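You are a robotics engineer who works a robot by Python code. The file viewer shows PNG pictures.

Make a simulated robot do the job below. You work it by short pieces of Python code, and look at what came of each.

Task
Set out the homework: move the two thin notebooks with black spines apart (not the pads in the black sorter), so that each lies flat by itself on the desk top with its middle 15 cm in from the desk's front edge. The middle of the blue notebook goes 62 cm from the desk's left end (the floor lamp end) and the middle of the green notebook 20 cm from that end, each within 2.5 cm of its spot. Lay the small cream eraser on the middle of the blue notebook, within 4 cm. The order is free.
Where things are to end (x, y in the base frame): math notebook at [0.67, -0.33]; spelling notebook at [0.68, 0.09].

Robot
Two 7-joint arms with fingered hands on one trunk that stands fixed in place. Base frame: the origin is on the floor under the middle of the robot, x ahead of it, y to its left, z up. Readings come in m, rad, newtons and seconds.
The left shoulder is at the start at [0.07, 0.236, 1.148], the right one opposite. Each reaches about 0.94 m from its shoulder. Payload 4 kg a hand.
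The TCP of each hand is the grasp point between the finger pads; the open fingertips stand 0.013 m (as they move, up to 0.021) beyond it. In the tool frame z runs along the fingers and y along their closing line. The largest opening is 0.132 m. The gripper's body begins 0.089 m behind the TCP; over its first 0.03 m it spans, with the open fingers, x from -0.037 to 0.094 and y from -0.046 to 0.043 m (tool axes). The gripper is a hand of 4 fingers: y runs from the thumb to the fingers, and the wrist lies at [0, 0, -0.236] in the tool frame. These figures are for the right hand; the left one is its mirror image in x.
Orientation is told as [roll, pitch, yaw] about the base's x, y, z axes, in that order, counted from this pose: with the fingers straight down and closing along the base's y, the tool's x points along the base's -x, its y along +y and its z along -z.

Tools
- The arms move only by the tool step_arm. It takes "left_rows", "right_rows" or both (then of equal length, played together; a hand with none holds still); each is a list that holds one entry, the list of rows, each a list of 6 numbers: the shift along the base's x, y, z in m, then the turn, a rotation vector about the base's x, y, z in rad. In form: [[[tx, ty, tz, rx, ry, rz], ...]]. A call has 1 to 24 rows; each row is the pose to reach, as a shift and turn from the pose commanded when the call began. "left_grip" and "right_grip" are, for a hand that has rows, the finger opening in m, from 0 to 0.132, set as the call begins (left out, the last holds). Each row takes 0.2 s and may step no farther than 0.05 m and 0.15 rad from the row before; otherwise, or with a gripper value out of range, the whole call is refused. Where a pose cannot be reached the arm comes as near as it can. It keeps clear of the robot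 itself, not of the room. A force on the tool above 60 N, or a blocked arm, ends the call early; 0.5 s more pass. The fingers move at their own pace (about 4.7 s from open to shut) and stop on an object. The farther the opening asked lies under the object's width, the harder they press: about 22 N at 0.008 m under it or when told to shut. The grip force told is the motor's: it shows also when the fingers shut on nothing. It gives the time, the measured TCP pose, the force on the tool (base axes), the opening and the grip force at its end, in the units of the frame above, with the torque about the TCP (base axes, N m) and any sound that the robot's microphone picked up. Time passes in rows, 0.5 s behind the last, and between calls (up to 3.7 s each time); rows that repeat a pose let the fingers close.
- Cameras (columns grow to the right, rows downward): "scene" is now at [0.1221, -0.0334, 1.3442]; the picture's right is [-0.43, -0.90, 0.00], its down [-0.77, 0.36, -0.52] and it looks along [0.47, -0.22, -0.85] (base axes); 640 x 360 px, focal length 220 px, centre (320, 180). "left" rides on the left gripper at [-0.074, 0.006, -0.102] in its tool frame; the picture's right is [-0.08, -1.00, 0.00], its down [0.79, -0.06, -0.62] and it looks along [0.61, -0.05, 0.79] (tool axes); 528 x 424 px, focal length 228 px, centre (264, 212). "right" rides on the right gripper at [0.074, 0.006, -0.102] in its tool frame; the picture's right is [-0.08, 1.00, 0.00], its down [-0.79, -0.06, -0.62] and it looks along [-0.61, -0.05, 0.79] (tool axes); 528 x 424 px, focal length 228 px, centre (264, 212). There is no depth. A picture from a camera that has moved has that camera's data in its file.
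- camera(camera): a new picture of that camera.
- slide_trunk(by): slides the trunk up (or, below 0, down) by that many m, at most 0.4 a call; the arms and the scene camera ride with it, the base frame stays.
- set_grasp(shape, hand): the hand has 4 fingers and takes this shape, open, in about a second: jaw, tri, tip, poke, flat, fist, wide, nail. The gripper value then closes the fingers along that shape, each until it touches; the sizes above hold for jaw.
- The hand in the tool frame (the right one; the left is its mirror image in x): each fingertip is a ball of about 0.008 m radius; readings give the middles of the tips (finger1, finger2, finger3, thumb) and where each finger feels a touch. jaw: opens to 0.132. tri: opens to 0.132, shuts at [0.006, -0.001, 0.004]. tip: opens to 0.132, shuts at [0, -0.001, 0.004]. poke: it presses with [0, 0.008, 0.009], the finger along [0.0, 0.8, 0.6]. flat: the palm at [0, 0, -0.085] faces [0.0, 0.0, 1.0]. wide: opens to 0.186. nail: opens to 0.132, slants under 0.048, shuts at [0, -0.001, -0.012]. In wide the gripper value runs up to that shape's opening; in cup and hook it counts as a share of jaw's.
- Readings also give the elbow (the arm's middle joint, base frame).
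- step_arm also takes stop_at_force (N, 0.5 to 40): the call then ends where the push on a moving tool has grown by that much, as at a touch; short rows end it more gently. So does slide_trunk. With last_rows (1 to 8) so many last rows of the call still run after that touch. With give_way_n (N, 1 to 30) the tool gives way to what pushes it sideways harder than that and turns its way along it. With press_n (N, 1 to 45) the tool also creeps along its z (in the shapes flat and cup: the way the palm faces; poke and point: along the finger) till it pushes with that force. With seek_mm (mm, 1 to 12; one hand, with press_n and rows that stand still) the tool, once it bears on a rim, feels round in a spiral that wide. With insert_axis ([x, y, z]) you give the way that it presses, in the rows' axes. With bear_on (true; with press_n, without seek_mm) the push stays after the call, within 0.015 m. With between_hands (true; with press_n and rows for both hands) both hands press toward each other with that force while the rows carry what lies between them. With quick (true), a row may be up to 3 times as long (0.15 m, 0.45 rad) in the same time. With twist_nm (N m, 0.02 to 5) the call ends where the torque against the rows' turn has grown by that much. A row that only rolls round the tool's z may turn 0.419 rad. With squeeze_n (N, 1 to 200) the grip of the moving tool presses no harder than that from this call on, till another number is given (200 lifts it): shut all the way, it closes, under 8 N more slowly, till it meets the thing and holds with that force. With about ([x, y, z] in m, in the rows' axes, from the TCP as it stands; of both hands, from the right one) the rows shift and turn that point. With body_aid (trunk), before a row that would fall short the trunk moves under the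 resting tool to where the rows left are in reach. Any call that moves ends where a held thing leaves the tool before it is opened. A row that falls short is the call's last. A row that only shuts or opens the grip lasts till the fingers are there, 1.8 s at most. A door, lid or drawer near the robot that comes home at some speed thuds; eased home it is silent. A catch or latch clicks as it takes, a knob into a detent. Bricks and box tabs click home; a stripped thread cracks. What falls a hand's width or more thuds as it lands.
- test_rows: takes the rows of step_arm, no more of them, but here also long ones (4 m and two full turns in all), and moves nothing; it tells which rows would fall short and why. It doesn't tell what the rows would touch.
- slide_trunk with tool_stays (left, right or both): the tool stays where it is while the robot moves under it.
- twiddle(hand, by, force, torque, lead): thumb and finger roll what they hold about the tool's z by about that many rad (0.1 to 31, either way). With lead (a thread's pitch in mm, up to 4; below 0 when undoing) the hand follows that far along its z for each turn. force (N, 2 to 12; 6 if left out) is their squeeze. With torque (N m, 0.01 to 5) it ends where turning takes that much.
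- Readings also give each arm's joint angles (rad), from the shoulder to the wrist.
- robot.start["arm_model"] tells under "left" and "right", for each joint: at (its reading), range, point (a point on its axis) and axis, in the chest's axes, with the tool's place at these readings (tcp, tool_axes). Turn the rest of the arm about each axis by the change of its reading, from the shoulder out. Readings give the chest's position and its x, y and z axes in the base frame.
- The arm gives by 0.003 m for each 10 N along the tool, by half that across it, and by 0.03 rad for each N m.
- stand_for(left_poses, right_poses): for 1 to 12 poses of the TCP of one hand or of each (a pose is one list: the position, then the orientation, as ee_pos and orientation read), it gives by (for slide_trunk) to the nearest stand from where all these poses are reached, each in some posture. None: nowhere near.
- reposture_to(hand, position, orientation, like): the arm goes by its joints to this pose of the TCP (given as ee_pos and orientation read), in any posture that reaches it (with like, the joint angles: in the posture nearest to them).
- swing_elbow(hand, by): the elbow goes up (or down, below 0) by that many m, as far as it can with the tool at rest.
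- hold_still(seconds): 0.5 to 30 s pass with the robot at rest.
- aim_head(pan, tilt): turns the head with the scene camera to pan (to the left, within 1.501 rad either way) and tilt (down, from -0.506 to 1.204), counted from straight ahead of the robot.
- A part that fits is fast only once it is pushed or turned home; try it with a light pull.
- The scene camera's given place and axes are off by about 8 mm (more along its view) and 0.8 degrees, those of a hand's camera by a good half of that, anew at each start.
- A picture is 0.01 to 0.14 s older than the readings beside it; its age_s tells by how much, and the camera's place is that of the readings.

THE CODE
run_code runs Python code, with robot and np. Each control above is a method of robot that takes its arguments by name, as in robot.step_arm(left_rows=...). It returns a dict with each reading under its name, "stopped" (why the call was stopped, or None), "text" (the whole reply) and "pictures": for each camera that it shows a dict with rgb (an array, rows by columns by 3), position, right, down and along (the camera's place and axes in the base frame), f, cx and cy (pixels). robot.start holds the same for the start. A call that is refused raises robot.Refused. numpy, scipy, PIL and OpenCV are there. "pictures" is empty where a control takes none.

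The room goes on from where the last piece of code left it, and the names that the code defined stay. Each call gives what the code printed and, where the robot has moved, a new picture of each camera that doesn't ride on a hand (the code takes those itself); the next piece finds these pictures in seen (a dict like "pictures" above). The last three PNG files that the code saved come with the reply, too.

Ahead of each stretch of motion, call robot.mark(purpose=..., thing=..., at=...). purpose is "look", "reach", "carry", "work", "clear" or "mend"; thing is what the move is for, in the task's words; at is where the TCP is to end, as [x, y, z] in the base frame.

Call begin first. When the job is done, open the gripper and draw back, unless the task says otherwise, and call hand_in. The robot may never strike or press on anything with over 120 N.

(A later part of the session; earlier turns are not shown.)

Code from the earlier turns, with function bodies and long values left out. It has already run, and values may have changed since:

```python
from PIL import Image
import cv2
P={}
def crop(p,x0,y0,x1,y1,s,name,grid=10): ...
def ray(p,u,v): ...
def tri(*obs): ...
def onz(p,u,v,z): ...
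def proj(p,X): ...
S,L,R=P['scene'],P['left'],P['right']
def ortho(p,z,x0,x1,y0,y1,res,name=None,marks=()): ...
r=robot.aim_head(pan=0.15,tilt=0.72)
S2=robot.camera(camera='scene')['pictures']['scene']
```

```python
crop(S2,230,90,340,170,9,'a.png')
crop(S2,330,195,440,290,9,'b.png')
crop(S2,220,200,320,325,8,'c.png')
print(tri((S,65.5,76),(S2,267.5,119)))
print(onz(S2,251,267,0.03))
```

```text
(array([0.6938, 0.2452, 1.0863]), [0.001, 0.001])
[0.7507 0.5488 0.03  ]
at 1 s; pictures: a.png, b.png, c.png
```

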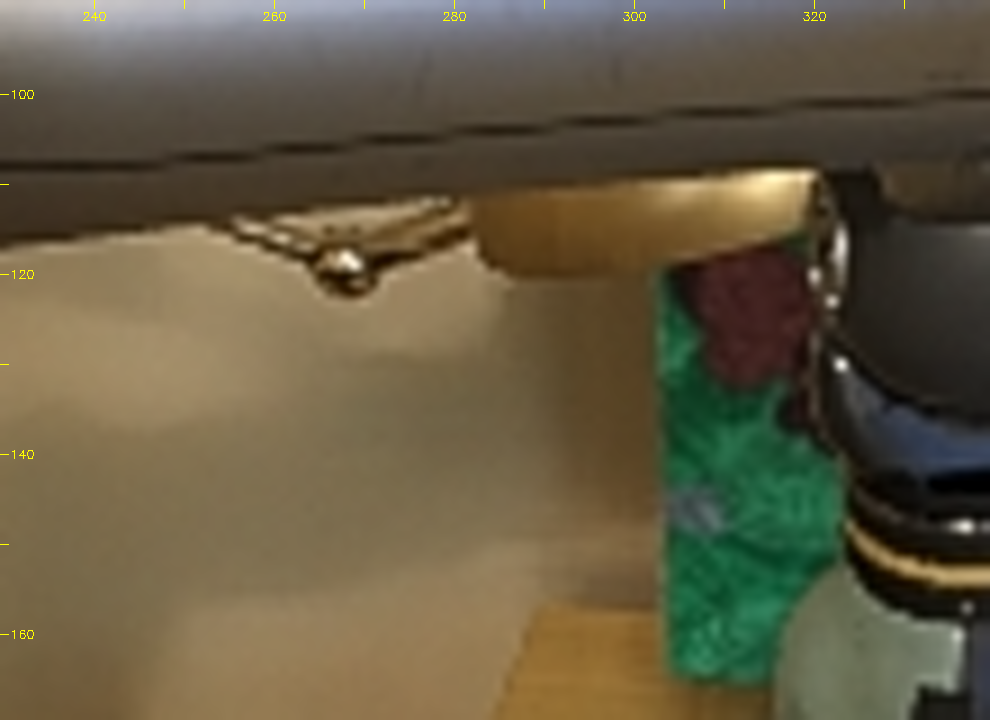

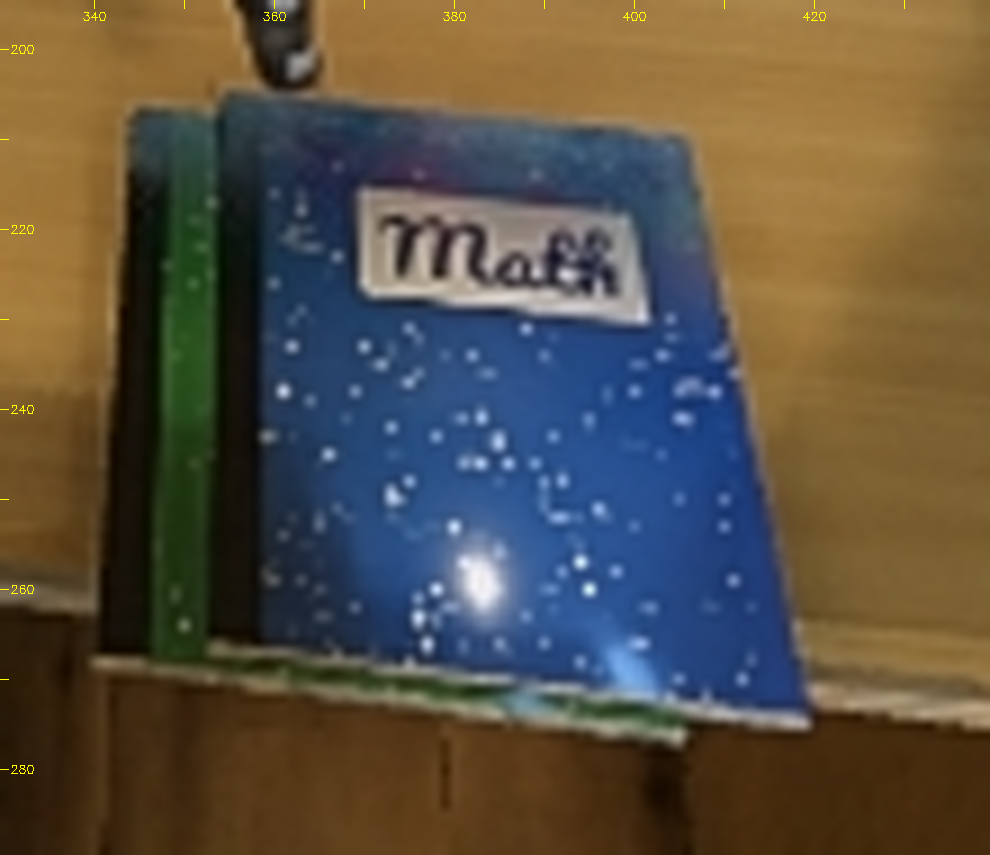

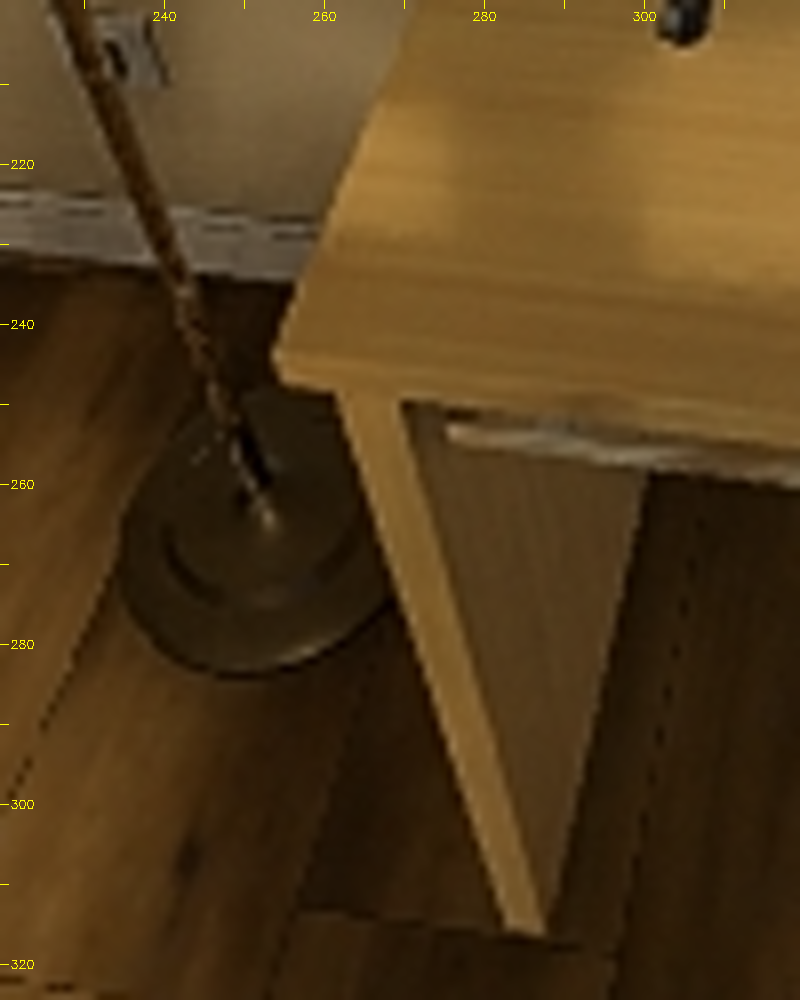

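```python
from scipy.spatial.transform import Rotation as Rot
from scipy.optimize import least_squares
def corr(p,e):
    M=np.stack([p['right'],p['down'],p['along']],1)
    M2=M@Rot.from_rotvec(e[3:]).as_matrix()
    q=dict(p);q['position']=p['position']+M@e[:3];q['right'],q['down'],q['along']=M2.T
    return q
V={'S':(S,0),'S2':(S2,0),'L':(L,1),'R':(R,2)}
obs={ # name: (level, views)
 'bFR':(2,{'S':(324.5,172.3),'S2':(419.7,273.8),'L':(438.5,187),'R':(430.5,65.5)}),
 'bFL':(2,{'S':(268.6,194.5),'S2':(352.5,265.8),'L':(310.7,179.3)}),
 'bBR':(2,{'S':(295.3,124),'S2':(406,209.3)}),
 'bBL':(2,{'S':(246.5,140.8),'S2':(354,204.5)}),
 'lFL':(2,{'S':(269.8,155.3),'S2':(369.8,227.6),'L':(390.5,61.7),'R':(481.7,160.2)}),
 'lFR':(2,{'S':(298.5,144.3),'S2':(401.8,230.8),'L':(488,70)}),
 'gFR':(1,{'S':(314.7,178.7),'S2':(405.7,275.4),'R':(456,58)}),
 'gFL':(1,{'S':(258,202.5),'S2':(340,267.2)}),
 'gBL':(1,{'S':(237.6,146.7),'S2':(344,206.4)}),
 'dFL':(0,{'S':(155.6,229.3),'S2':(253.5,243.3),'L':(76,127)}),
 'dBL':(0,{'S':(145.7,119),'S2':(289.5,156.7)}),
 'er':(1.6,{'S':(416,112.5),'S2':(570.3,262.3),'R':(132.2,162.4)}),
 'foot':(-1,{'S':(241,269.5),'S2':(285.5,316.3)}),
}
names=list(obs)
def unpack(x):
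    E=x[:18].reshape(3,6);h,t=x[18:20];pts={}
    for i,n in enumerate(names):
        lv=obs[n][0];pts[n]=np.array([x[20+2*i],x[21+2*i],h+lv*t if lv>=0 else 0])
    return E,h,t,pts
def res(x):
    E,h,t,pts=unpack(x);r=[]
    C={k:corr(p,E[i]) for k,(p,i) in V.items()}
    for n in names:
        for k,uv in obs[n][1].items(): r+=list((proj(C[k],pts[n])-np.array(uv)-0.5)/0.5)
    r+=list(E[0]/[.006,.006,.01,.012,.012,.012])
    for i in (1,2): r+=list(E[i]/[.0035,.0035,.005,.007,.007,.007])
    r.append((t-0.007)/0.002)
    return np.array(r)
x0=np.r_[np.zeros(18),0.75,0.007,np.concatenate([onz(S,*obs[n][1]['S'],0.755 if obs[n][0]>=0 else 0)[:2] for n in names])]
sol=least_squares(res,x0);E,h,t,pts=unpack(sol.x)
np.set_printoptions(precision=4,suppress=True)
print(E,h,t,np.abs(sol.fun).max(),np.sqrt((sol.fun**2).mean()))
for n in names: print(n,pts[n])
cS,cS2=corr(S,E[0]),corr(S2,E[0])
print('lamp joint',tri((cS,66,76.3),(cS2,268.3,119.7)))
print('lamp base',onz(cS2,253.5,266,0.04),onz(cS,181,250,0.04))
print('shade low',tri((cS,93,69.5),(cS2,288,121)))
for x in (0.68,0.72,0.77):
    for uv in ((66,76),(93,69),(130,53),(76,45),(105,45)):
        o,d=ray(cS,*uv);print(x,uv,o+d*(x-o[0])/d[0])
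```

```text
[[-0.0052 -0.0073 -0.0031  0.0159  0.0053  0.0053]
 [-0.0015  0.0012 -0.0024 -0.0031 -0.0062 -0.0046]
 [ 0.0008 -0.0001  0.0037  0.0012 -0.0029  0.0036]] 0.7472249925317207 0.00879197052487159 1.3259759197301872 0.47276626414739803
bFR [ 0.4835 -0.2201  0.7648]
bFL [ 0.4816 -0.0303  0.7648]
bBR [ 0.7292 -0.2193  0.7648]
bBL [ 0.7261 -0.0299  0.7648]
lFL [ 0.6288 -0.0848  0.7648]
lFR [ 0.6296 -0.1916  0.7648]
gFR [ 0.4787 -0.1839  0.756 ]
gFL [0.4766 0.0055 0.756 ]
gBL [0.7203 0.0064 0.756 ]
dFL [0.5246 0.2929 0.7472]
dBL [1.0261 0.2967 0.7472]
er [ 0.5866 -0.6735  0.7613]
foot [0.5472 0.2696 0.    ]
lamp joint (array([0.7673, 0.2714, 1.0696]), [0.0001, 0.0001])
lamp base [0.7902 0.5436 0.04  ] [0.7949 0.5518 0.04  ]
shade low (array([0.6655, 0.1777, 1.1178]), [0.002, 0.002])
0.68 (66, 76) [0.68   0.2297 1.1085]
0.68 (93, 69) [0.68   0.1841 1.1105]
0.68 (130, 53) [0.68   0.1113 1.124 ]
0.68 (76, 45) [0.68   0.1782 1.1526]
0.68 (105, 45) [0.68   0.1392 1.1445]
0.72 (66, 76) [0.72   0.2486 1.091 ]
0.72 (93, 69) [0.72   0.1997 1.0931]
0.72 (130, 53) [0.72   0.1216 1.1076]
0.72 (76, 45) [0.72   0.1934 1.1382]
0.72 (105, 45) [0.72   0.1515 1.1295]
0.77 (66, 76) [0.77   0.2722 1.069 ]
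0.77 (93, 69) [0.77   0.2192 1.0713]
0.77 (130, 53) [0.77   0.1345 1.087 ]
0.77 (76, 45) [0.77   0.2123 1.1203]
0.77 (105, 45) [0.77   0.1669 1.1108]
at 1 s; pictures: none, as the robot has not moved
```

```python
R0=np.diag([-1.,1,-1])
def RM(rpy): return Rot.from_euler('xyz',rpy)
def toolM(rpy): return RM(rpy).as_matrix()@R0
st=r
def rows_to(hand,pos,rpy,n,via=None,hold=0):
    p0=np.array(st[hand+'_ee_pos']);pos=np.array(pos,float)
    rv=np.zeros(3) if rpy is None else (RM(rpy)*RM(st[hand+'_orientation']).inv()).as_rotvec()
    ctrl=[p0]+([np.array(v,float) for v in via] if via else [])+[pos]
    out=[]
    for i in range(1,n+1):
        u=i/n;s=0.4*u+0.6*(3*u*u-2*u**3)
        c=ctrl
        while len(c)>1: c=[a*(1-s)+b*s for a,b in zip(c[:-1],c[1:])]
        out.append([float(v) for v in np.r_[c[0]-p0,rv*s]])
    return [out+[out[-1]]*hold]
def show(r,hands=('left','right')):
    print('t',r['clock'],'stopped',r['stopped'])
    for h_ in hands:
        for k in r:
            if k.startswith(h_): print('  ',k,r[k])
Lrpy=[-0.3,-0.62,0.0]
tip3=np.array([0.023,0.023,0.010])
Lcontact=np.array([0.632,-0.011,0.756+0.008])
Ltcp=Lcontact-toolM(Lrpy)@tip3
print(Ltcp, 'thumb',Ltcp+toolM(Lrpy)@[0,-0.025,0.009],'wrist',Ltcp+toolM(Lrpy)@[0,0,-0.236])
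lr=rows_to('left',Ltcp+[0,0,0.03],Lrpy,16,via=[Ltcp+[-0.02,0.01,0.10]])
rr=rows_to('right',[0.612,-0.152,0.765+0.018+0.03],[0,0,0],16,via=[[0.60,-0.19,0.95]])
print(robot.test_rows(left_rows=lr,right_rows=rr)['text'])
# whole sequence
def ext(rows,ds): 
    l=np.array(rows[0][-1]);return [[rows[0][7],rows[0][-1]]+[list(l+np.r_[d,0,0,0]) for d in ds]]
print(robot.test_rows(left_rows=ext(lr,[(0,0,-0.03),(0,0,-0.03),(0.08,0.18,-0.03)]),right_rows=ext(rr,[(0,0,-0.03),(0.068,-0.205,-0.038),(0.068,-0.205,-0.038)]))['text'])
```

```text
[ 0.6412 -0.03    0.7907] thumb [ 0.6419 -0.0566  0.7897] wrist [0.5102 0.0397 0.9742]
right hand would fall short: row 9, 10, 11, 12, 13, 14, 15, 16 (row 9: joint 1, 2 at its end (1 is at the shoulder); short by 0.008 m and 0.0 rad; another posture of the arm reaches the last pose; with body_aid the robot looks for a place from which the rows are in reach)
left fingertips at the last pose, as now bent (base frame): [[0.674, 0.041, 0.811], [0.655, 0.041, 0.798], [0.637, 0.041, 0.785], [0.629, -0.102, 0.835]]
right fingertips at the last pose, as now bent (base frame): [[0.589, -0.077, 0.807], [0.612, -0.077, 0.807], [0.635, -0.077, 0.807], [0.612, -0.226, 0.809]]
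right hand would fall short: row 2, 3, 4, 5 (row 2: joint 1, 2 at its end (1 is at the shoulder); short by 0.131 m and 0.0 rad; another posture of the arm reaches the last pose; with body_aid the robot looks for a place from which the rows are in reach)
left fingertips at the last pose, as now bent (base frame): [[0.754, 0.221, 0.781], [0.735, 0.221, 0.768], [0.717, 0.221, 0.755], [0.709, 0.078, 0.805]]
right fingertips at the last pose, as now bent (base frame): [[0.657, -0.282, 0.769], [0.68, -0.282, 0.769], [0.703, -0.282, 0.769], [0.68, -0.431, 0.771]]
at 1 s; pictures: scene
```

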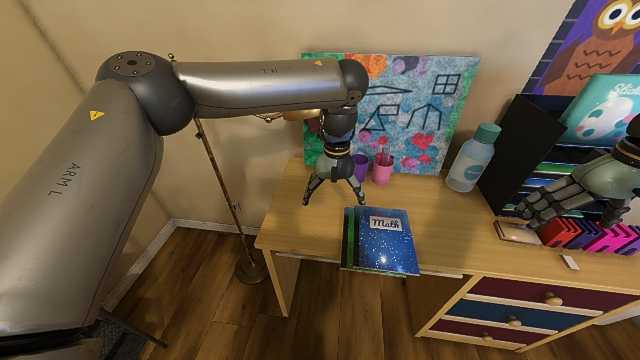

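```python
AM=robot.start['arm_model']
def fk(hand,q):
    m=AM[hand];Rc=np.eye(3);tc=np.zeros(3);pts=[]
    for i in range(7):
        p=np.array(m['point'][i]);a=np.array(m['axis'][i]);a=a/np.linalg.norm(a)
        pts.append(Rc@p+tc)
        Ri=Rot.from_rotvec(a*(q[i]-m['at'][i])).as_matrix()
        tc=tc+Rc@(p-Ri@p);Rc=Rc@Ri
    pts.append(Rc@np.array(m['tcp'])+tc)
    C=np.array(st['chest axes']).T;c=np.array(st['chest position'])
    return np.array(pts)@C.T+c, C@Rc@np.array(m['tool_axes']).T
def ik(hand,pos,rpy,q0,w=0.01):
    rg=np.array(AM[hand]['range']);T=toolM(rpy)
    def f(q):
        p,M=fk(hand,q)
        return np.r_[(p[-1]-pos)*10,Rot.from_matrix(M@T.T).as_rotvec()*3,w*(q-q0)]
    s=least_squares(f,np.clip(q0,rg[:,0]+.02,rg[:,1]-.02),bounds=(rg[:,0]+.01,rg[:,1]-.01))
    return s.x,np.abs(s.fun[:6]).max()
q0=np.array(st['right_joint angles']);print(fk('right',q0))
rg=np.array(AM['right']['range']);rng=np.random.default_rng(0)
sols=[]
goal=[0.612,-0.152,0.83]
for i in range(40):
    q,e=ik('right',goal,[0,0,0],rng.uniform(rg[:,0],rg[:,1]))
    if e<0.005: sols.append(q)
sols.sort(key=lambda q:np.linalg.norm(q-q0))
for q in sols: print(q.round(2),fk('right',q)[0][3],round(np.min(np.minimum(q-rg[:,0],rg[:,1]-q)),2),np.linalg.norm(q-q0).round(2))
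```

```text
(array([[ 0.0698, -0.1616,  1.1481],
       [ 0.0698, -0.2348,  1.1482],
       [ 0.1012, -0.3025,  1.2209],
       [ 0.2042, -0.4546,  1.3832],
       [ 0.4706, -0.3986,  1.3098],
       [ 0.5003, -0.4409,  1.2507],
       [ 0.5004, -0.4408,  1.1957],
       [ 0.5007, -0.4406,  1.0143]]), array([[-1.    ,  0.0017,  0.0018],
       [ 0.0017,  1.    ,  0.0014],
       [-0.0018,  0.0014, -1.    ]]))
[ 1.66  0.39 -1.75  1.28 -1.46  0.12  0.89] [ 0.4016 -0.3396  1.1724] 0.01 3.63
[ 1.66  0.39 -1.75  1.28 -1.46  0.12  0.89] [ 0.4016 -0.3396  1.1724] 0.01 3.63
[ 1.66  0.39 -1.75  1.28 -1.46  0.12  0.89] [ 0.4016 -0.3396  1.1724] 0.01 3.63
[ 1.66  0.39 -1.75  1.28 -1.46  0.12  0.89] [ 0.4016 -0.3396  1.1724] 0.01 3.63
[ 1.66  0.39 -1.75  1.28 -1.46  0.12  0.89] [ 0.4016 -0.3396  1.1724] 0.01 3.63
[ 1.66  0.39 -1.75  1.28 -1.46  0.12  0.89] [ 0.4016 -0.3396  1.1724] 0.01 3.63
[ 2.07  0.18 -2.56  1.47 -0.72  0.57  1.29] [ 0.3846 -0.2793  1.2916] 0.01 4.44
at 1 s; pictures: none, as the robot has not moved
```

```python
Rrpy=[0.0,0,0]
for goal in ([0.612,-0.152,0.783],[0.68,-0.357,0.775],[0.585,-0.673,0.76],[0.605,-0.16,0.86]):
    qg,e=ik('right',goal,Rrpy,np.array([1.9,0.4,-2.1,1.4,-1.1,0.3,1.0]))
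    print(goal,qg.round(2),e.round(4),fk('right',qg)[0][3])
for s in np.linspace(0,1,11):
    p,M=fk('right',q0*(1-s)+qg*s);print(round(s,1),'tcp',p[-1],'elbow',p[3],'z',M[:,2])
```

```text
[0.612, -0.152, 0.783] [ 1.78  0.32 -2.15  1.34 -1.11  0.31  1.03] 0.0 [ 0.4037 -0.32    1.2022]
[0.68, -0.357, 0.775] [ 1.75  0.4  -2.46  0.88 -0.99  0.62  0.59] 0.0001 [ 0.396  -0.3532  1.1826]
[0.585, -0.673, 0.76] [ 1.49  0.69 -2.56  0.28 -0.99  0.93 -0.06] 0.0913 [ 0.3457 -0.4428  1.1004]
[0.605, -0.16, 0.86] [ 1.92  0.37 -2.11  1.42 -1.21  0.38  1.03] 0.0 [ 0.3882 -0.3359  1.2483]
0.0 tcp [ 0.5007 -0.4406  1.0143] elbow [ 0.2042 -0.4546  1.3832] z [ 0.0018  0.0014 -1.    ]
0.1 tcp [ 0.464  -0.5247  1.008 ] elbow [ 0.1374 -0.5095  1.3521] z [ 0.1033  0.1029 -0.9893]
0.2 tcp [ 0.4314 -0.5618  0.9623] elbow [ 0.0917 -0.5504  1.2949] z [ 0.1773  0.2348 -0.9558]
0.3 tcp [ 0.4215 -0.5487  0.8969] elbow [ 0.0762 -0.5752  1.224 ] z [ 0.2145  0.3844 -0.8979]
0.4 tcp [ 0.4368 -0.4919  0.8355] elbow [ 0.0939 -0.5827  1.1545] z [ 0.202   0.5285 -0.8246]
0.5 tcp [ 0.4666 -0.4061  0.7948] elbow [ 0.1402 -0.5731  1.1009] z [ 0.1335  0.6379 -0.7585]
0.6 tcp [ 0.4968 -0.311   0.7787] elbow [ 0.2051 -0.5477  1.0743] z [ 0.0224  0.683  -0.7301]
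0.7 tcp [ 0.5197 -0.2265  0.7807] elbow [ 0.2749 -0.5084  1.0797] z [-0.0938  0.6416 -0.7613]
0.8 tcp [ 0.5385 -0.169   0.7929] elbow [ 0.3358 -0.4581  1.1158] z [-0.1624  0.5052 -0.8476]
0.9 tcp [ 0.5641 -0.1471  0.8154] elbow [ 0.3759 -0.3996  1.1756] z [-0.1363  0.2824 -0.9496]
1.0 tcp [ 0.605 -0.16   0.86 ] elbow [ 0.3882 -0.3359  1.2483] z [ 0.  0. -1.]
at 1 s; pictures: none, as the robot has not moved
```

```python
for goal,rp in (([0.57,-0.2,0.94],[0,0,0]),([0.58,-0.19,0.93],[0,0,0])):
    qg,e=ik('right',goal,rp,np.array([1.9,0.5,-2.0,1.4,-1.2,0.3,1.0]));print(qg,e)
    for s in np.linspace(0,1,11):
        p,M=fk('right',q0*(1-s)+qg*s);print(round(s,1),'tcp',p[-1],'thumb',p[-1]+M@[0,-0.085,0.01],'fing',p[-1]+M@[0,0.085,0.01])
print(robot.stand_for(right_poses=[[0.612,-0.152,0.783,0,0,0],[0.68,-0.357,0.775,0,0,0],[0.585,-0.673,0.755,0,0,0],[0.585,-0.673,0.85,0,0,0]],left_poses=[list(Ltcp)+Lrpy,list(Ltcp+[0.08,0.18,0])+Lrpy])['text'])
```

```text
[ 2.0457  0.5393 -1.9926  1.5841 -1.4016  0.4011  0.9925] 9.968095530110688e-06
0.0 tcp [ 0.5007 -0.4406  1.0143] thumb [ 0.5006 -0.5256  1.0042] fing [ 0.5009 -0.3556  1.0044]
0.1 tcp [ 0.4618 -0.5194  1.017 ] thumb [ 0.4404 -0.6     0.9976] fing [ 0.4852 -0.4371  1.0166]
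0.2 tcp [ 0.4279 -0.5543  0.9829] thumb [ 0.3925 -0.6253  0.9507] fing [ 0.4668 -0.4792  0.9959]
0.3 tcp [ 0.4164 -0.544   0.9303] thumb [ 0.374  -0.6039  0.8863] fing [ 0.4629 -0.477   0.9562]
0.4 tcp [ 0.4294 -0.4951  0.8809] thumb [ 0.3853 -0.5463  0.8284] fing [ 0.4775 -0.4339  0.9166]
0.5 tcp [ 0.4572 -0.4206  0.85  ] thumb [ 0.4149 -0.4682  0.7928] fing [ 0.5023 -0.3609  0.8916]
0.6 tcp [ 0.4865 -0.3372  0.8414] thumb [ 0.4491 -0.3873  0.7829] fing [ 0.5248 -0.2741  0.8847]
0.7 tcp [ 0.5091 -0.2623  0.8498] thumb [ 0.4799 -0.3202  0.794 ] fing [ 0.5371 -0.192   0.8899]
0.8 tcp [ 0.5259 -0.2099  0.8682] thumb [ 0.5077 -0.2786  0.8205] fing [ 0.5416 -0.1315  0.8986]
0.9 tcp [ 0.5442 -0.1888  0.8954] thumb [ 0.5372 -0.2677  0.8631] fing [ 0.549  -0.1044  0.9087]
1.0 tcp [ 0.57 -0.2   0.94] thumb [ 0.57  -0.285  0.93 ] fing [ 0.57  -0.115  0.93 ]
[ 2.0193  0.5002 -1.9985  1.5367 -1.3839  0.3971  0.9891] 6.461322441531081e-06
0.0 tcp [ 0.5007 -0.4406  1.0143] thumb [ 0.5006 -0.5256  1.0042] fing [ 0.5009 -0.3556  1.0044]
0.1 tcp [ 0.4626 -0.5206  1.0157] thumb [ 0.4409 -0.6011  0.996 ] fing [ 0.4862 -0.4384  1.0156]
0.2 tcp [ 0.4292 -0.5563  0.9798] thumb [ 0.3934 -0.6268  0.9471] fing [ 0.4685 -0.4814  0.9933]
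0.3 tcp [ 0.4182 -0.5458  0.925 ] thumb [ 0.3753 -0.605   0.8805] fing [ 0.4653 -0.4794  0.9514]
0.4 tcp [ 0.432  -0.4958  0.8735] thumb [ 0.3873 -0.5461  0.8207] fing [ 0.4809 -0.4355  0.9096]
0.5 tcp [ 0.4608 -0.4194  0.8409] thumb [ 0.4177 -0.466   0.7835] fing [ 0.5068 -0.3606  0.8828]
0.6 tcp [ 0.491  -0.3338  0.8313] thumb [ 0.4526 -0.383   0.7727] fing [ 0.5302 -0.2714  0.8748]
0.7 tcp [ 0.5144 -0.2567  0.8391] thumb [ 0.4841 -0.314   0.7832] fing [ 0.5433 -0.1869  0.8794]
0.8 tcp [ 0.5321 -0.2025  0.8572] thumb [ 0.5129 -0.2709  0.8094] fing [ 0.5485 -0.1243  0.8877]
0.9 tcp [ 0.5518 -0.18    0.8845] thumb [ 0.5443 -0.2588  0.8521] fing [ 0.557  -0.0956  0.8979]
1.0 tcp [ 0.58 -0.19  0.93] thumb [ 0.58  -0.275  0.92 ] fing [ 0.58  -0.105  0.92 ]
by: None
at 1 s; pictures: scene
```

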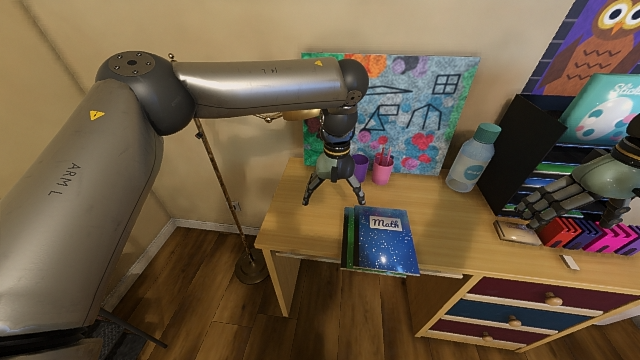

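```python
for p in [[0.612,-0.152,0.783,0,0,0],[0.68,-0.357,0.775,0,0,0],[0.585,-0.673,0.755,0,0,0],[0.585,-0.673,0.85,0,0,0],[0.585,-0.673,0.755,0,-0.2,0],[0.585,-0.673,0.755,0,-0.35,0]]:
    print(p,robot.stand_for(right_poses=[p])['text'], ik('right',p[:3],p[3:],np.array([1.7,0.7,-2.3,0.8,-1.0,0.6,0.2])))
for p in [list(Ltcp)+Lrpy,list(Ltcp+[0.08,0.18,0])+Lrpy]:
    print(robot.stand_for(left_poses=[[float(v) for v in p]])['text'])
```

```text
[0.612, -0.152, 0.783, 0, 0, 0] by: 0.0 (array([ 1.7386,  0.3421, -2.0659,  1.3171, -1.1821,  0.2606,  0.9867]), np.float64(5.246772184359841e-05))
[0.68, -0.357, 0.775, 0, 0, 0] by: -0.1 (array([ 1.6827,  0.4239, -2.2698,  0.7937, -1.1439,  0.5195,  0.4478]), np.float64(9.936178150373813e-06))
[0.585, -0.673, 0.755, 0, 0, 0] by: None (array([ 1.4802,  0.689 , -2.5556,  0.2772, -0.9751,  0.9291, -0.049 ]), np.float64(0.09198350602160026))
[0.585, -0.673, 0.85, 0, 0, 0] by: None (array([ 1.7037,  0.7138, -2.5556,  0.3458, -1.242 ,  0.8599, -0.2486]), np.float64(0.1065367965899336))
[0.585, -0.673, 0.755, 0, -0.2, 0] by: -0.1 (array([ 1.6634,  0.9531, -2.3795,  0.7181, -0.8392,  0.5781,  0.0187]), np.float64(7.335659047841834e-06))
[0.585, -0.673, 0.755, 0, -0.35, 0] by: -0.1 (array([ 1.7185,  1.1364, -2.3031,  0.9607, -0.7167,  0.3939,  0.0391]), np.float64(3.6909789275677024e-05))
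by: 0.0
by: 0.0
at 1 s; pictures: scene
```

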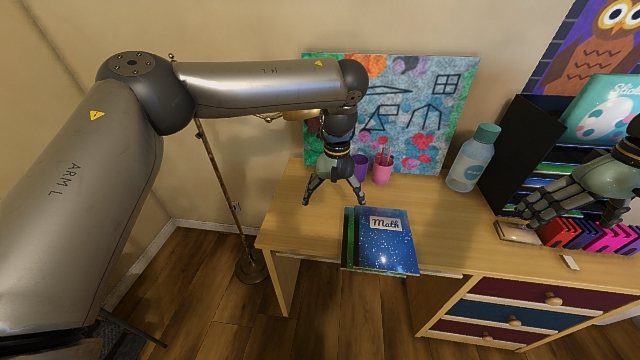

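```python
robot.mark(purpose="reach",thing="blue notebook",at=[0.605,-0.152,0.783])
st=robot.reposture_to(hand='right',position=[0.57,-0.2,0.94],orientation=[0,0,0],like=[2.08,0.5,-2.1,1.6,-1.3,0.45,1.03])
show(st)
R2=robot.camera(camera='right')['pictures']['right']
crop(R2,0,0,528,424,2,'a.png',20)
lr=rows_to('left',Ltcp+[0,0,0.02],Lrpy,16,via=[Ltcp+[-0.02,0.01,0.10]])
rr=rows_to('right',[0.605,-0.152,0.765+0.018+0.02],[0,0,0],16,via=[[0.60,-0.17,0.88]])
print(robot.test_rows(left_rows=ext(lr,[(0,0,-0.02),(0,0,-0.02),(0.08,0.18,-0.02)]),right_rows=ext(rr,[(0,0,-0.02),(0.068,-0.205,-0.028),(0.068,-0.205,-0.028)]))['text'])
```

```text
t 8.0 stopped None
   left_ee_pos [0.5704, 0.04, 0.9493]
   left_orientation [0.0, 0.001, 0.0]
   left_contact_force [0.0, -0.2, -0.1]
   left_ft_torque [0.0, 0.05, 0.01]
   left_opening 0.1318
   left_grip_force 0.2
   left_shape jaw
   left_fingertips [[-0.0233, 0.0741, 0.0047], [0.0004, 0.0741, 0.0057], [0.0234, 0.0734, 0.0059], [0.001, -0.076, 0.0041]]
   left_joint angles [1.953, 0.194, -1.833, 1.407, -1.452, 0.398, -1.955]
   left_elbow [0.3959, 0.2711, 1.2688]
   right_ee_pos [0.5699, -0.1988, 0.9398]
   right_orientation [0.003, 0.003, -0.005]
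   right_contact_force [-0.2, -0.2, -0.6]
   right_ft_torque [0.01, -0.01, -0.01]
   right_opening 0.1318
   right_grip_force 0.1
   right_shape jaw
   right_fingertips [[0.0236, 0.074, 0.0051], [-0.0003, 0.0737, 0.0056], [-0.0226, 0.0742, 0.005], [-0.0003, -0.0753, 0.0037]]
   right_joint angles [2.117, 0.52, -2.119, 1.634, -1.283, 0.452, 1.052]
   right_elbow [0.3479, -0.3866, 1.3022]
every row is in reach
left fingertips at the last pose, as now bent (base frame): [[0.754, 0.221, 0.782], [0.735, 0.221, 0.768], [0.717, 0.221, 0.755], [0.709, 0.078, 0.805]]
right fingertips at the last pose, as now bent (base frame): [[0.65, -0.284, 0.77], [0.673, -0.284, 0.77], [0.696, -0.284, 0.77], [0.673, -0.433, 0.771]]
at 8 s; pictures: scene, a.png
```

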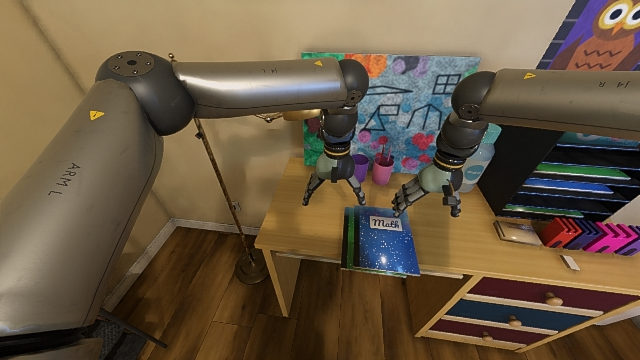

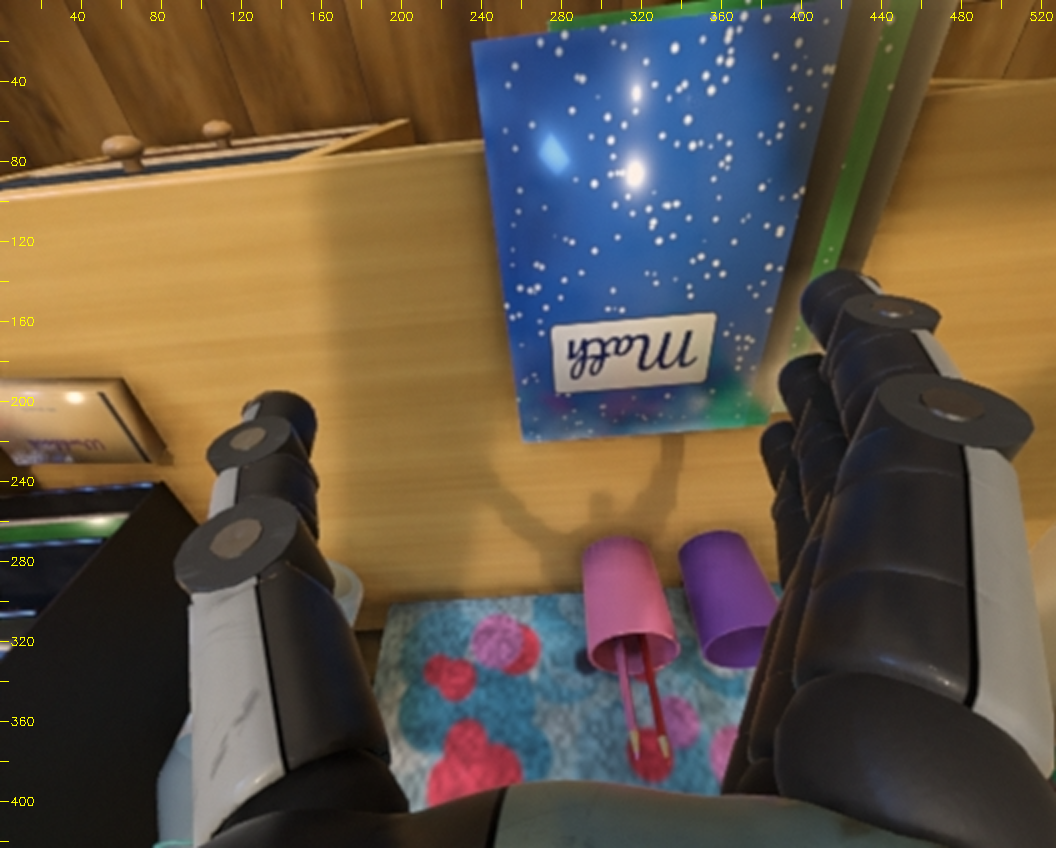

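```python
robot.mark(purpose="reach",thing="blue notebook (right hand), green notebook's spine (left hand)",at=[0.605,-0.152,0.783])
lr=rows_to('left',Ltcp+[0,0,0.02],Lrpy,19,via=[Ltcp+[-0.02,0.02,0.10]])
rr=rows_to('right',[0.605,-0.152,0.765+0.018+0.02],[0,0,0],19,via=[[0.60,-0.17,0.88]])
st=robot.step_arm(left_rows=lr,right_rows=rr,left_grip=0.03,right_grip=0.025)
show(st)
def pics(*cs): return [robot.camera(camera=c)['pictures'][c] for c in cs]
L3,R3=pics('left','right')
crop(L3,0,0,528,424,2,'a.png',20);crop(R3,0,0,528,424,2,'b.png',20)
def tips(hand): return np.array(st[hand+'_ee_pos'])+np.array(st[hand+'_fingertips'])@toolM(st[hand+'_orientation']).T
print(tips('left'),tips('right'))
ortho(corr(L3,E[1]),0.756,0.5,0.8,-0.2,0.15,0.0004,'c.png',tips('left')[2:3])
```

```text
t 12.3 stopped None
   left_ee_pos [0.6391, -0.0304, 0.8101]
   left_orientation [-0.3, -0.62, -0.001]
   left_contact_force [-0.1, -0.1, -0.5]
   left_ft_torque [0.04, -0.01, 0.01]
   left_opening 0.0309
   left_grip_force 0.0
   left_shape jaw
   left_fingertips [[-0.0231, 0.0229, 0.005], [0.0003, 0.0224, 0.005], [0.0221, 0.0229, 0.0053], [-0.0001, -0.025, 0.0026]]
   left_joint angles [1.691, 0.316, -2.033, 1.709, -0.674, -0.463, -1.96]
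   left_elbow [0.4073, 0.3182, 1.1741]
   left joints allow a turn about the tool's z of [1.396, -6.283]
   right_ee_pos [0.6044, -0.1525, 0.8027]
   right_orientation [0.0, 0.002, -0.001]
   right_contact_force [-0.2, 0.2, 0.4]
   right_ft_torque [-0.01, -0.04, -0.02]
   right_opening 0.0253
   right_grip_force 0.0
   right_shape jaw
   right_fingertips [[0.0228, 0.0195, 0.0047], [0.0002, 0.0202, 0.0051], [-0.0225, 0.0202, 0.0047], [0.0002, -0.0226, 0.0028]]
   right_joint angles [1.834, 0.344, -2.169, 1.421, -1.101, 0.316, 1.077]
   right_elbow [0.4023, -0.3253, 1.2158]
   right joints allow a turn about the tool's z of [2.094, -4.189]
[[ 0.6646 -0.01    0.8141]
 [ 0.6455 -0.0105  0.8007]
 [ 0.628  -0.0101  0.7876]
 [ 0.6363 -0.055   0.8141]] [[ 0.5816 -0.133   0.798 ]
 [ 0.6042 -0.1323  0.7976]
 [ 0.6269 -0.1323  0.798 ]
 [ 0.6042 -0.1751  0.7999]]
at 12 s; pictures: scene, a.png, b.png, c.png
```

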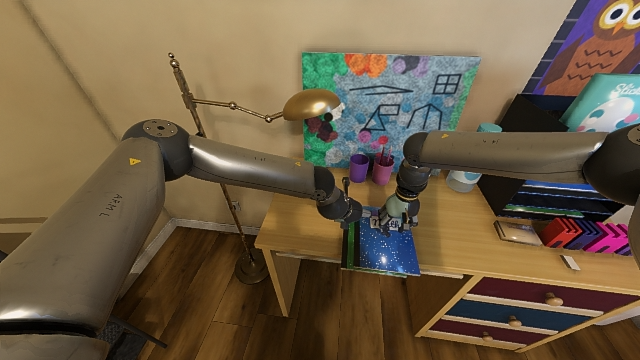

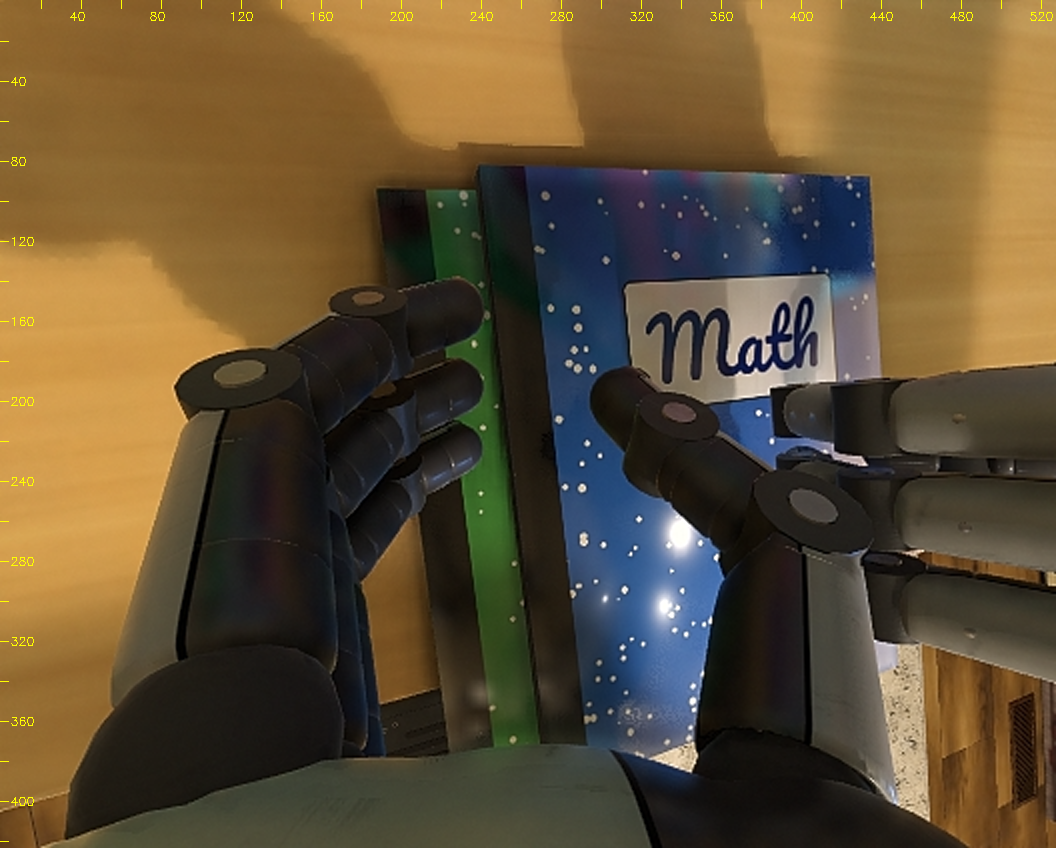

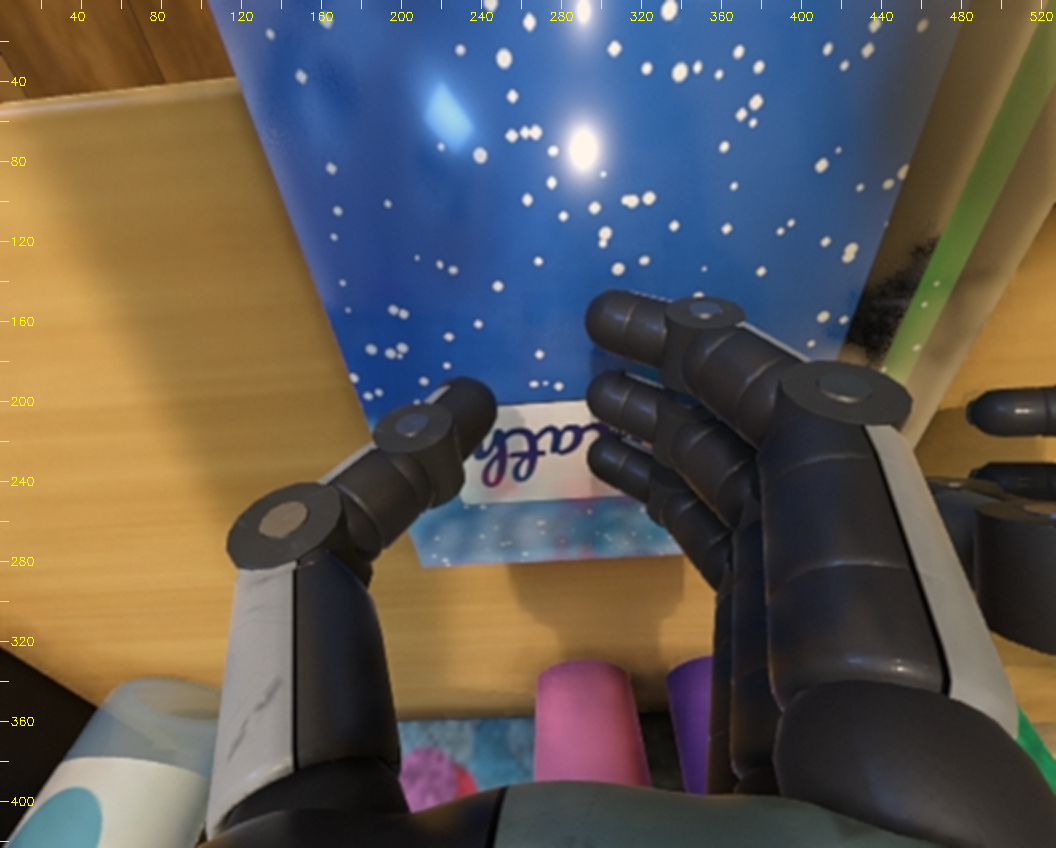

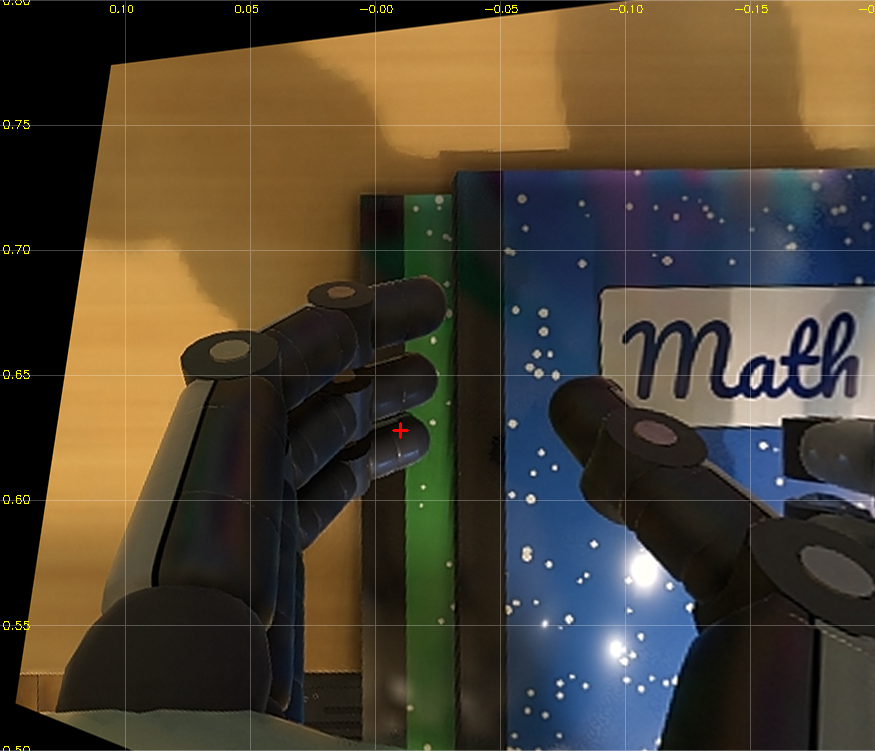

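```python
def lin(d,n,hold=0):
    o=[[float(v) for v in np.r_[np.array(d)*i/n,0,0,0]] for i in range(1,n+1)]
    return [o+[o[-1]]*hold]
st=robot.step_arm(left_rows=lin([0.003,-0.002,-0.03],10),right_rows=lin([0,0,-0.03],10),stop_at_force=2.5)
show(st);print(tips('left'),tips('right'))
```

```text
t 14.8 stopped stopped in row 10 (left hand): the force on the tool changed by as much as was asked; the commanded pose now lies on the row's line, as far along as the tool got
   left_ee_pos [0.6423, -0.0317, 0.7863]
   left_orientation [-0.298, -0.62, -0.003]
   left_contact_force [0.1, 1.1, 1.0]
   left_ft_torque [-0.02, -0.01, -0.02]
   left_opening 0.0309
   left_grip_force 0.0
   left_shape jaw
   left_fingertips [[-0.0231, 0.0229, 0.005], [0.0003, 0.0224, 0.005], [0.0221, 0.0229, 0.0053], [-0.0001, -0.025, 0.0026]]
   left_joint angles [1.646, 0.298, -2.056, 1.663, -0.627, -0.476, -1.997]
   left_elbow [0.4081, 0.311, 1.1595]
   left joints allow a turn about the tool's z of [1.396, -6.283]
   right_ee_pos [0.6049, -0.1527, 0.7785]
   right_orientation [0.0, 0.0, 0.001]
   right_contact_force [-0.2, -0.2, 0.0]
   right_ft_torque [0.0, 0.0, 0.0]
   right_opening 0.0253
   right_grip_force 0.0
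   right_shape jaw
   right_fingertips [[0.0228, 0.0195, 0.0047], [0.0002, 0.0202, 0.0051], [-0.0225, 0.0202, 0.0047], [0.0002, -0.0226, 0.0028]]
   right_joint angles [1.787, 0.337, -2.176, 1.395, -1.075, 0.286, 1.068]
   right_elbow [0.4017, -0.3236, 1.2016]
   right joints allow a turn about the tool's z of [2.094, -4.189]
[[ 0.6678 -0.0114  0.7904]
 [ 0.6487 -0.0118  0.7769]
 [ 0.6312 -0.0113  0.7639]
 [ 0.6395 -0.0564  0.7903]] [[ 0.5821 -0.1332  0.7738]
 [ 0.6047 -0.1325  0.7734]
 [ 0.6274 -0.1325  0.7738]
 [ 0.6047 -0.1753  0.7757]]
at 15 s; pictures: scene
```

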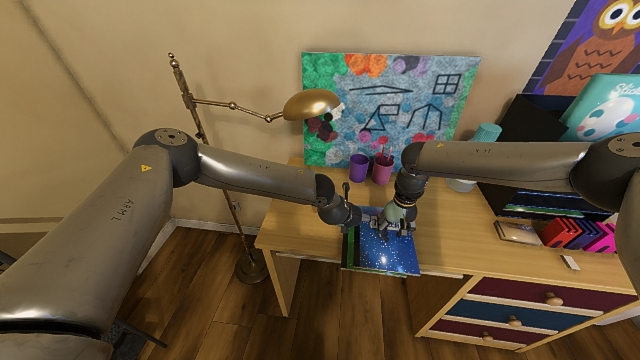

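```python
robot.mark(purpose="work",thing="green notebook (hold it down)",at=list(st['left_ee_pos']))
try:
    st=robot.step_arm(left_rows=lin([0,0,0],3),press_n=6,bear_on=True,insert_axis=[0,0,-1])
except robot.Refused as e:
    print('refused',e)
    st=robot.step_arm(left_rows=lin([0,0,0],3),press_n=6,bear_on=True)
show(st,['left'])
Rstart=np.array(st['right_ee_pos'])
Dblue=np.array([0.672-0.606,-0.329+0.125,0])
robot.mark(purpose="carry",thing="blue notebook",at=[float(v) for v in Rstart+Dblue+[0,0,-0.009]])
rows=[[[0.]*6]*2+lin(Dblue*0.2,5)[0]]
st=robot.step_arm(right_rows=rows,press_n=6)
print(st['text'])
L4,R4=pics('left','right')
ortho(corr(L4,E[1]),0.760,0.45,0.85,-0.35,0.15,0.0005,'a.png')
ortho(corr(R4,E[2]),0.765,0.45,0.85,-0.45,0.05,0.0005,'b.png')
```

```text
t 15.9 stopped None
   left_ee_pos [0.6436, -0.0289, 0.7864]
   left_orientation [-0.295, -0.623, -0.005]
   left_contact_force [0.3, 2.0, 6.7]
   left_mean force [0.25, 0.99, 4.67]
   left_still pressing with 6
   left_ft_torque [0.17, 0.05, -0.02]
   left_opening 0.0308
   left_grip_force 0.0
   left_shape jaw
   left_fingertips [[-0.0231, 0.0229, 0.005], [0.0003, 0.0224, 0.005], [0.0217, 0.0221, 0.004], [-0.0001, -0.025, 0.0026]]
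   left_touch [None, None, [0.0281, 0.0207, 0.0131], None]
   left_joint angles [1.644, 0.297, -2.058, 1.66, -0.625, -0.478, -2.0]
   left_elbow [0.4089, 0.3123, 1.1569]
   left joints allow a turn about the tool's z of [1.396, -6.283]
clock: 17.8
left_ee_pos: [0.6434, -0.0314, 0.7857]
left_orientation: [-0.298, -0.621, -0.002]
left_contact_force: [0.5, -1.0, 7.0]
left_still pressing with: 6
left_ft_torque: [0.11, 0.02, -0.01]
left_opening: 0.0309
left_grip_force: 0.0
left_shape: jaw
left_fingertips: [[-0.0231, 0.0229, 0.005], [0.0003, 0.0224, 0.005], [0.0234, 0.0233, 0.0051], [-0.0001, -0.025, 0.0026]]
left_touch: [-, -, [0.028, 0.0218, 0.0138], -]
left_joint angles: [1.642, 0.297, -2.056, 1.66, -0.623, -0.476, -2.0]
left_elbow: [0.4095, 0.3111, 1.1595]
right_ee_pos: [0.6186, -0.1915, 0.7776]
right_orientation: [0.002, -0.001, 0.005]
right_contact_force: [-0.4, 2.7, 6.0]
right_ft_torque: [0.01, 0.1, -0.03]
right_opening: 0.0246
right_grip_force: 0.1
right_shape: jaw
right_fingertips: [[0.0237, 0.0212, 0.0057], [0.0002, 0.0202, 0.0051], [-0.0228, 0.021, 0.0045], [-0.0002, -0.0222, 0.004]]
right_touch: [[0.024, 0.0199, 0.015], -, -, [0.001, -0.0256, 0.0151]]
right_joint angles: [1.785, 0.387, -2.203, 1.346, -1.068, 0.307, 0.972]
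right_elbow: [0.3974, -0.3434, 1.2024]
right joints allow a turn about the tool's z of: [2.269, -4.189]
trunk travel left (down, up): [-0.627, 0.313]
chest position: [0.0027, 0.0003, 1.1566]
chest axes: [[1.0, 0.0, -0.003], [0.0, 1.0, 0.0], [0.003, 0.0, 1.0]]
head pan, tilt: [0.15, 0.723]
at 18 s; pictures: scene, a.png, b.png
```

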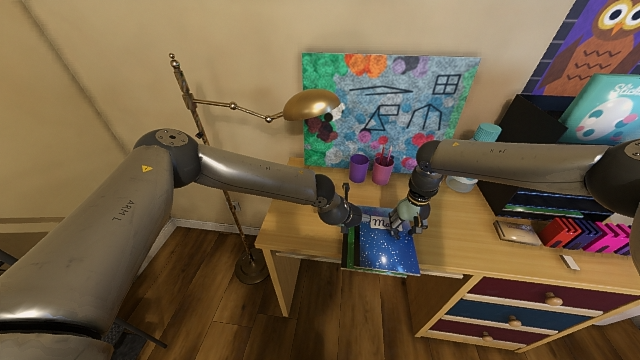

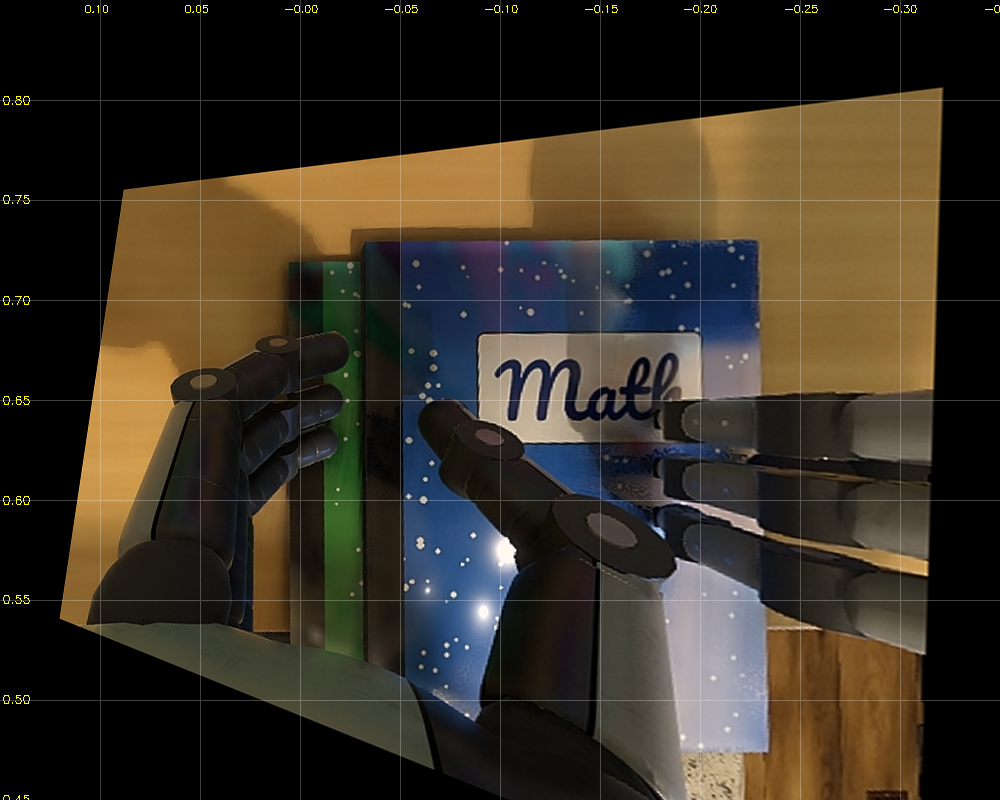

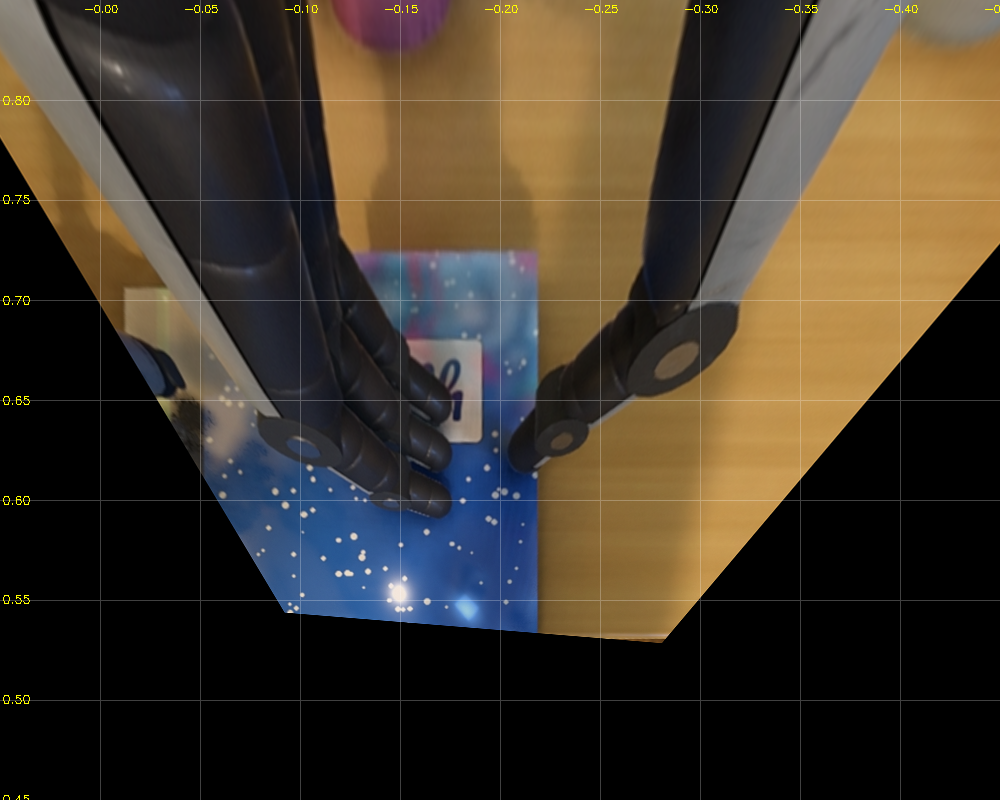

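```python
crop(R4,150,120,400,290,4,'a.png')
crop(L4,130,120,400,290,4,'b.png')
crop(R4,400,120,528,290,6,'c.png')
print(tips('right'))
```

```text
[[ 0.5948 -0.1704  0.7719]
 [ 0.6183 -0.1713  0.7725]
 [ 0.6413 -0.1704  0.7732]
 [ 0.6189 -0.2137  0.7736]]
at 18 s; pictures: a.png, b.png, c.png
```

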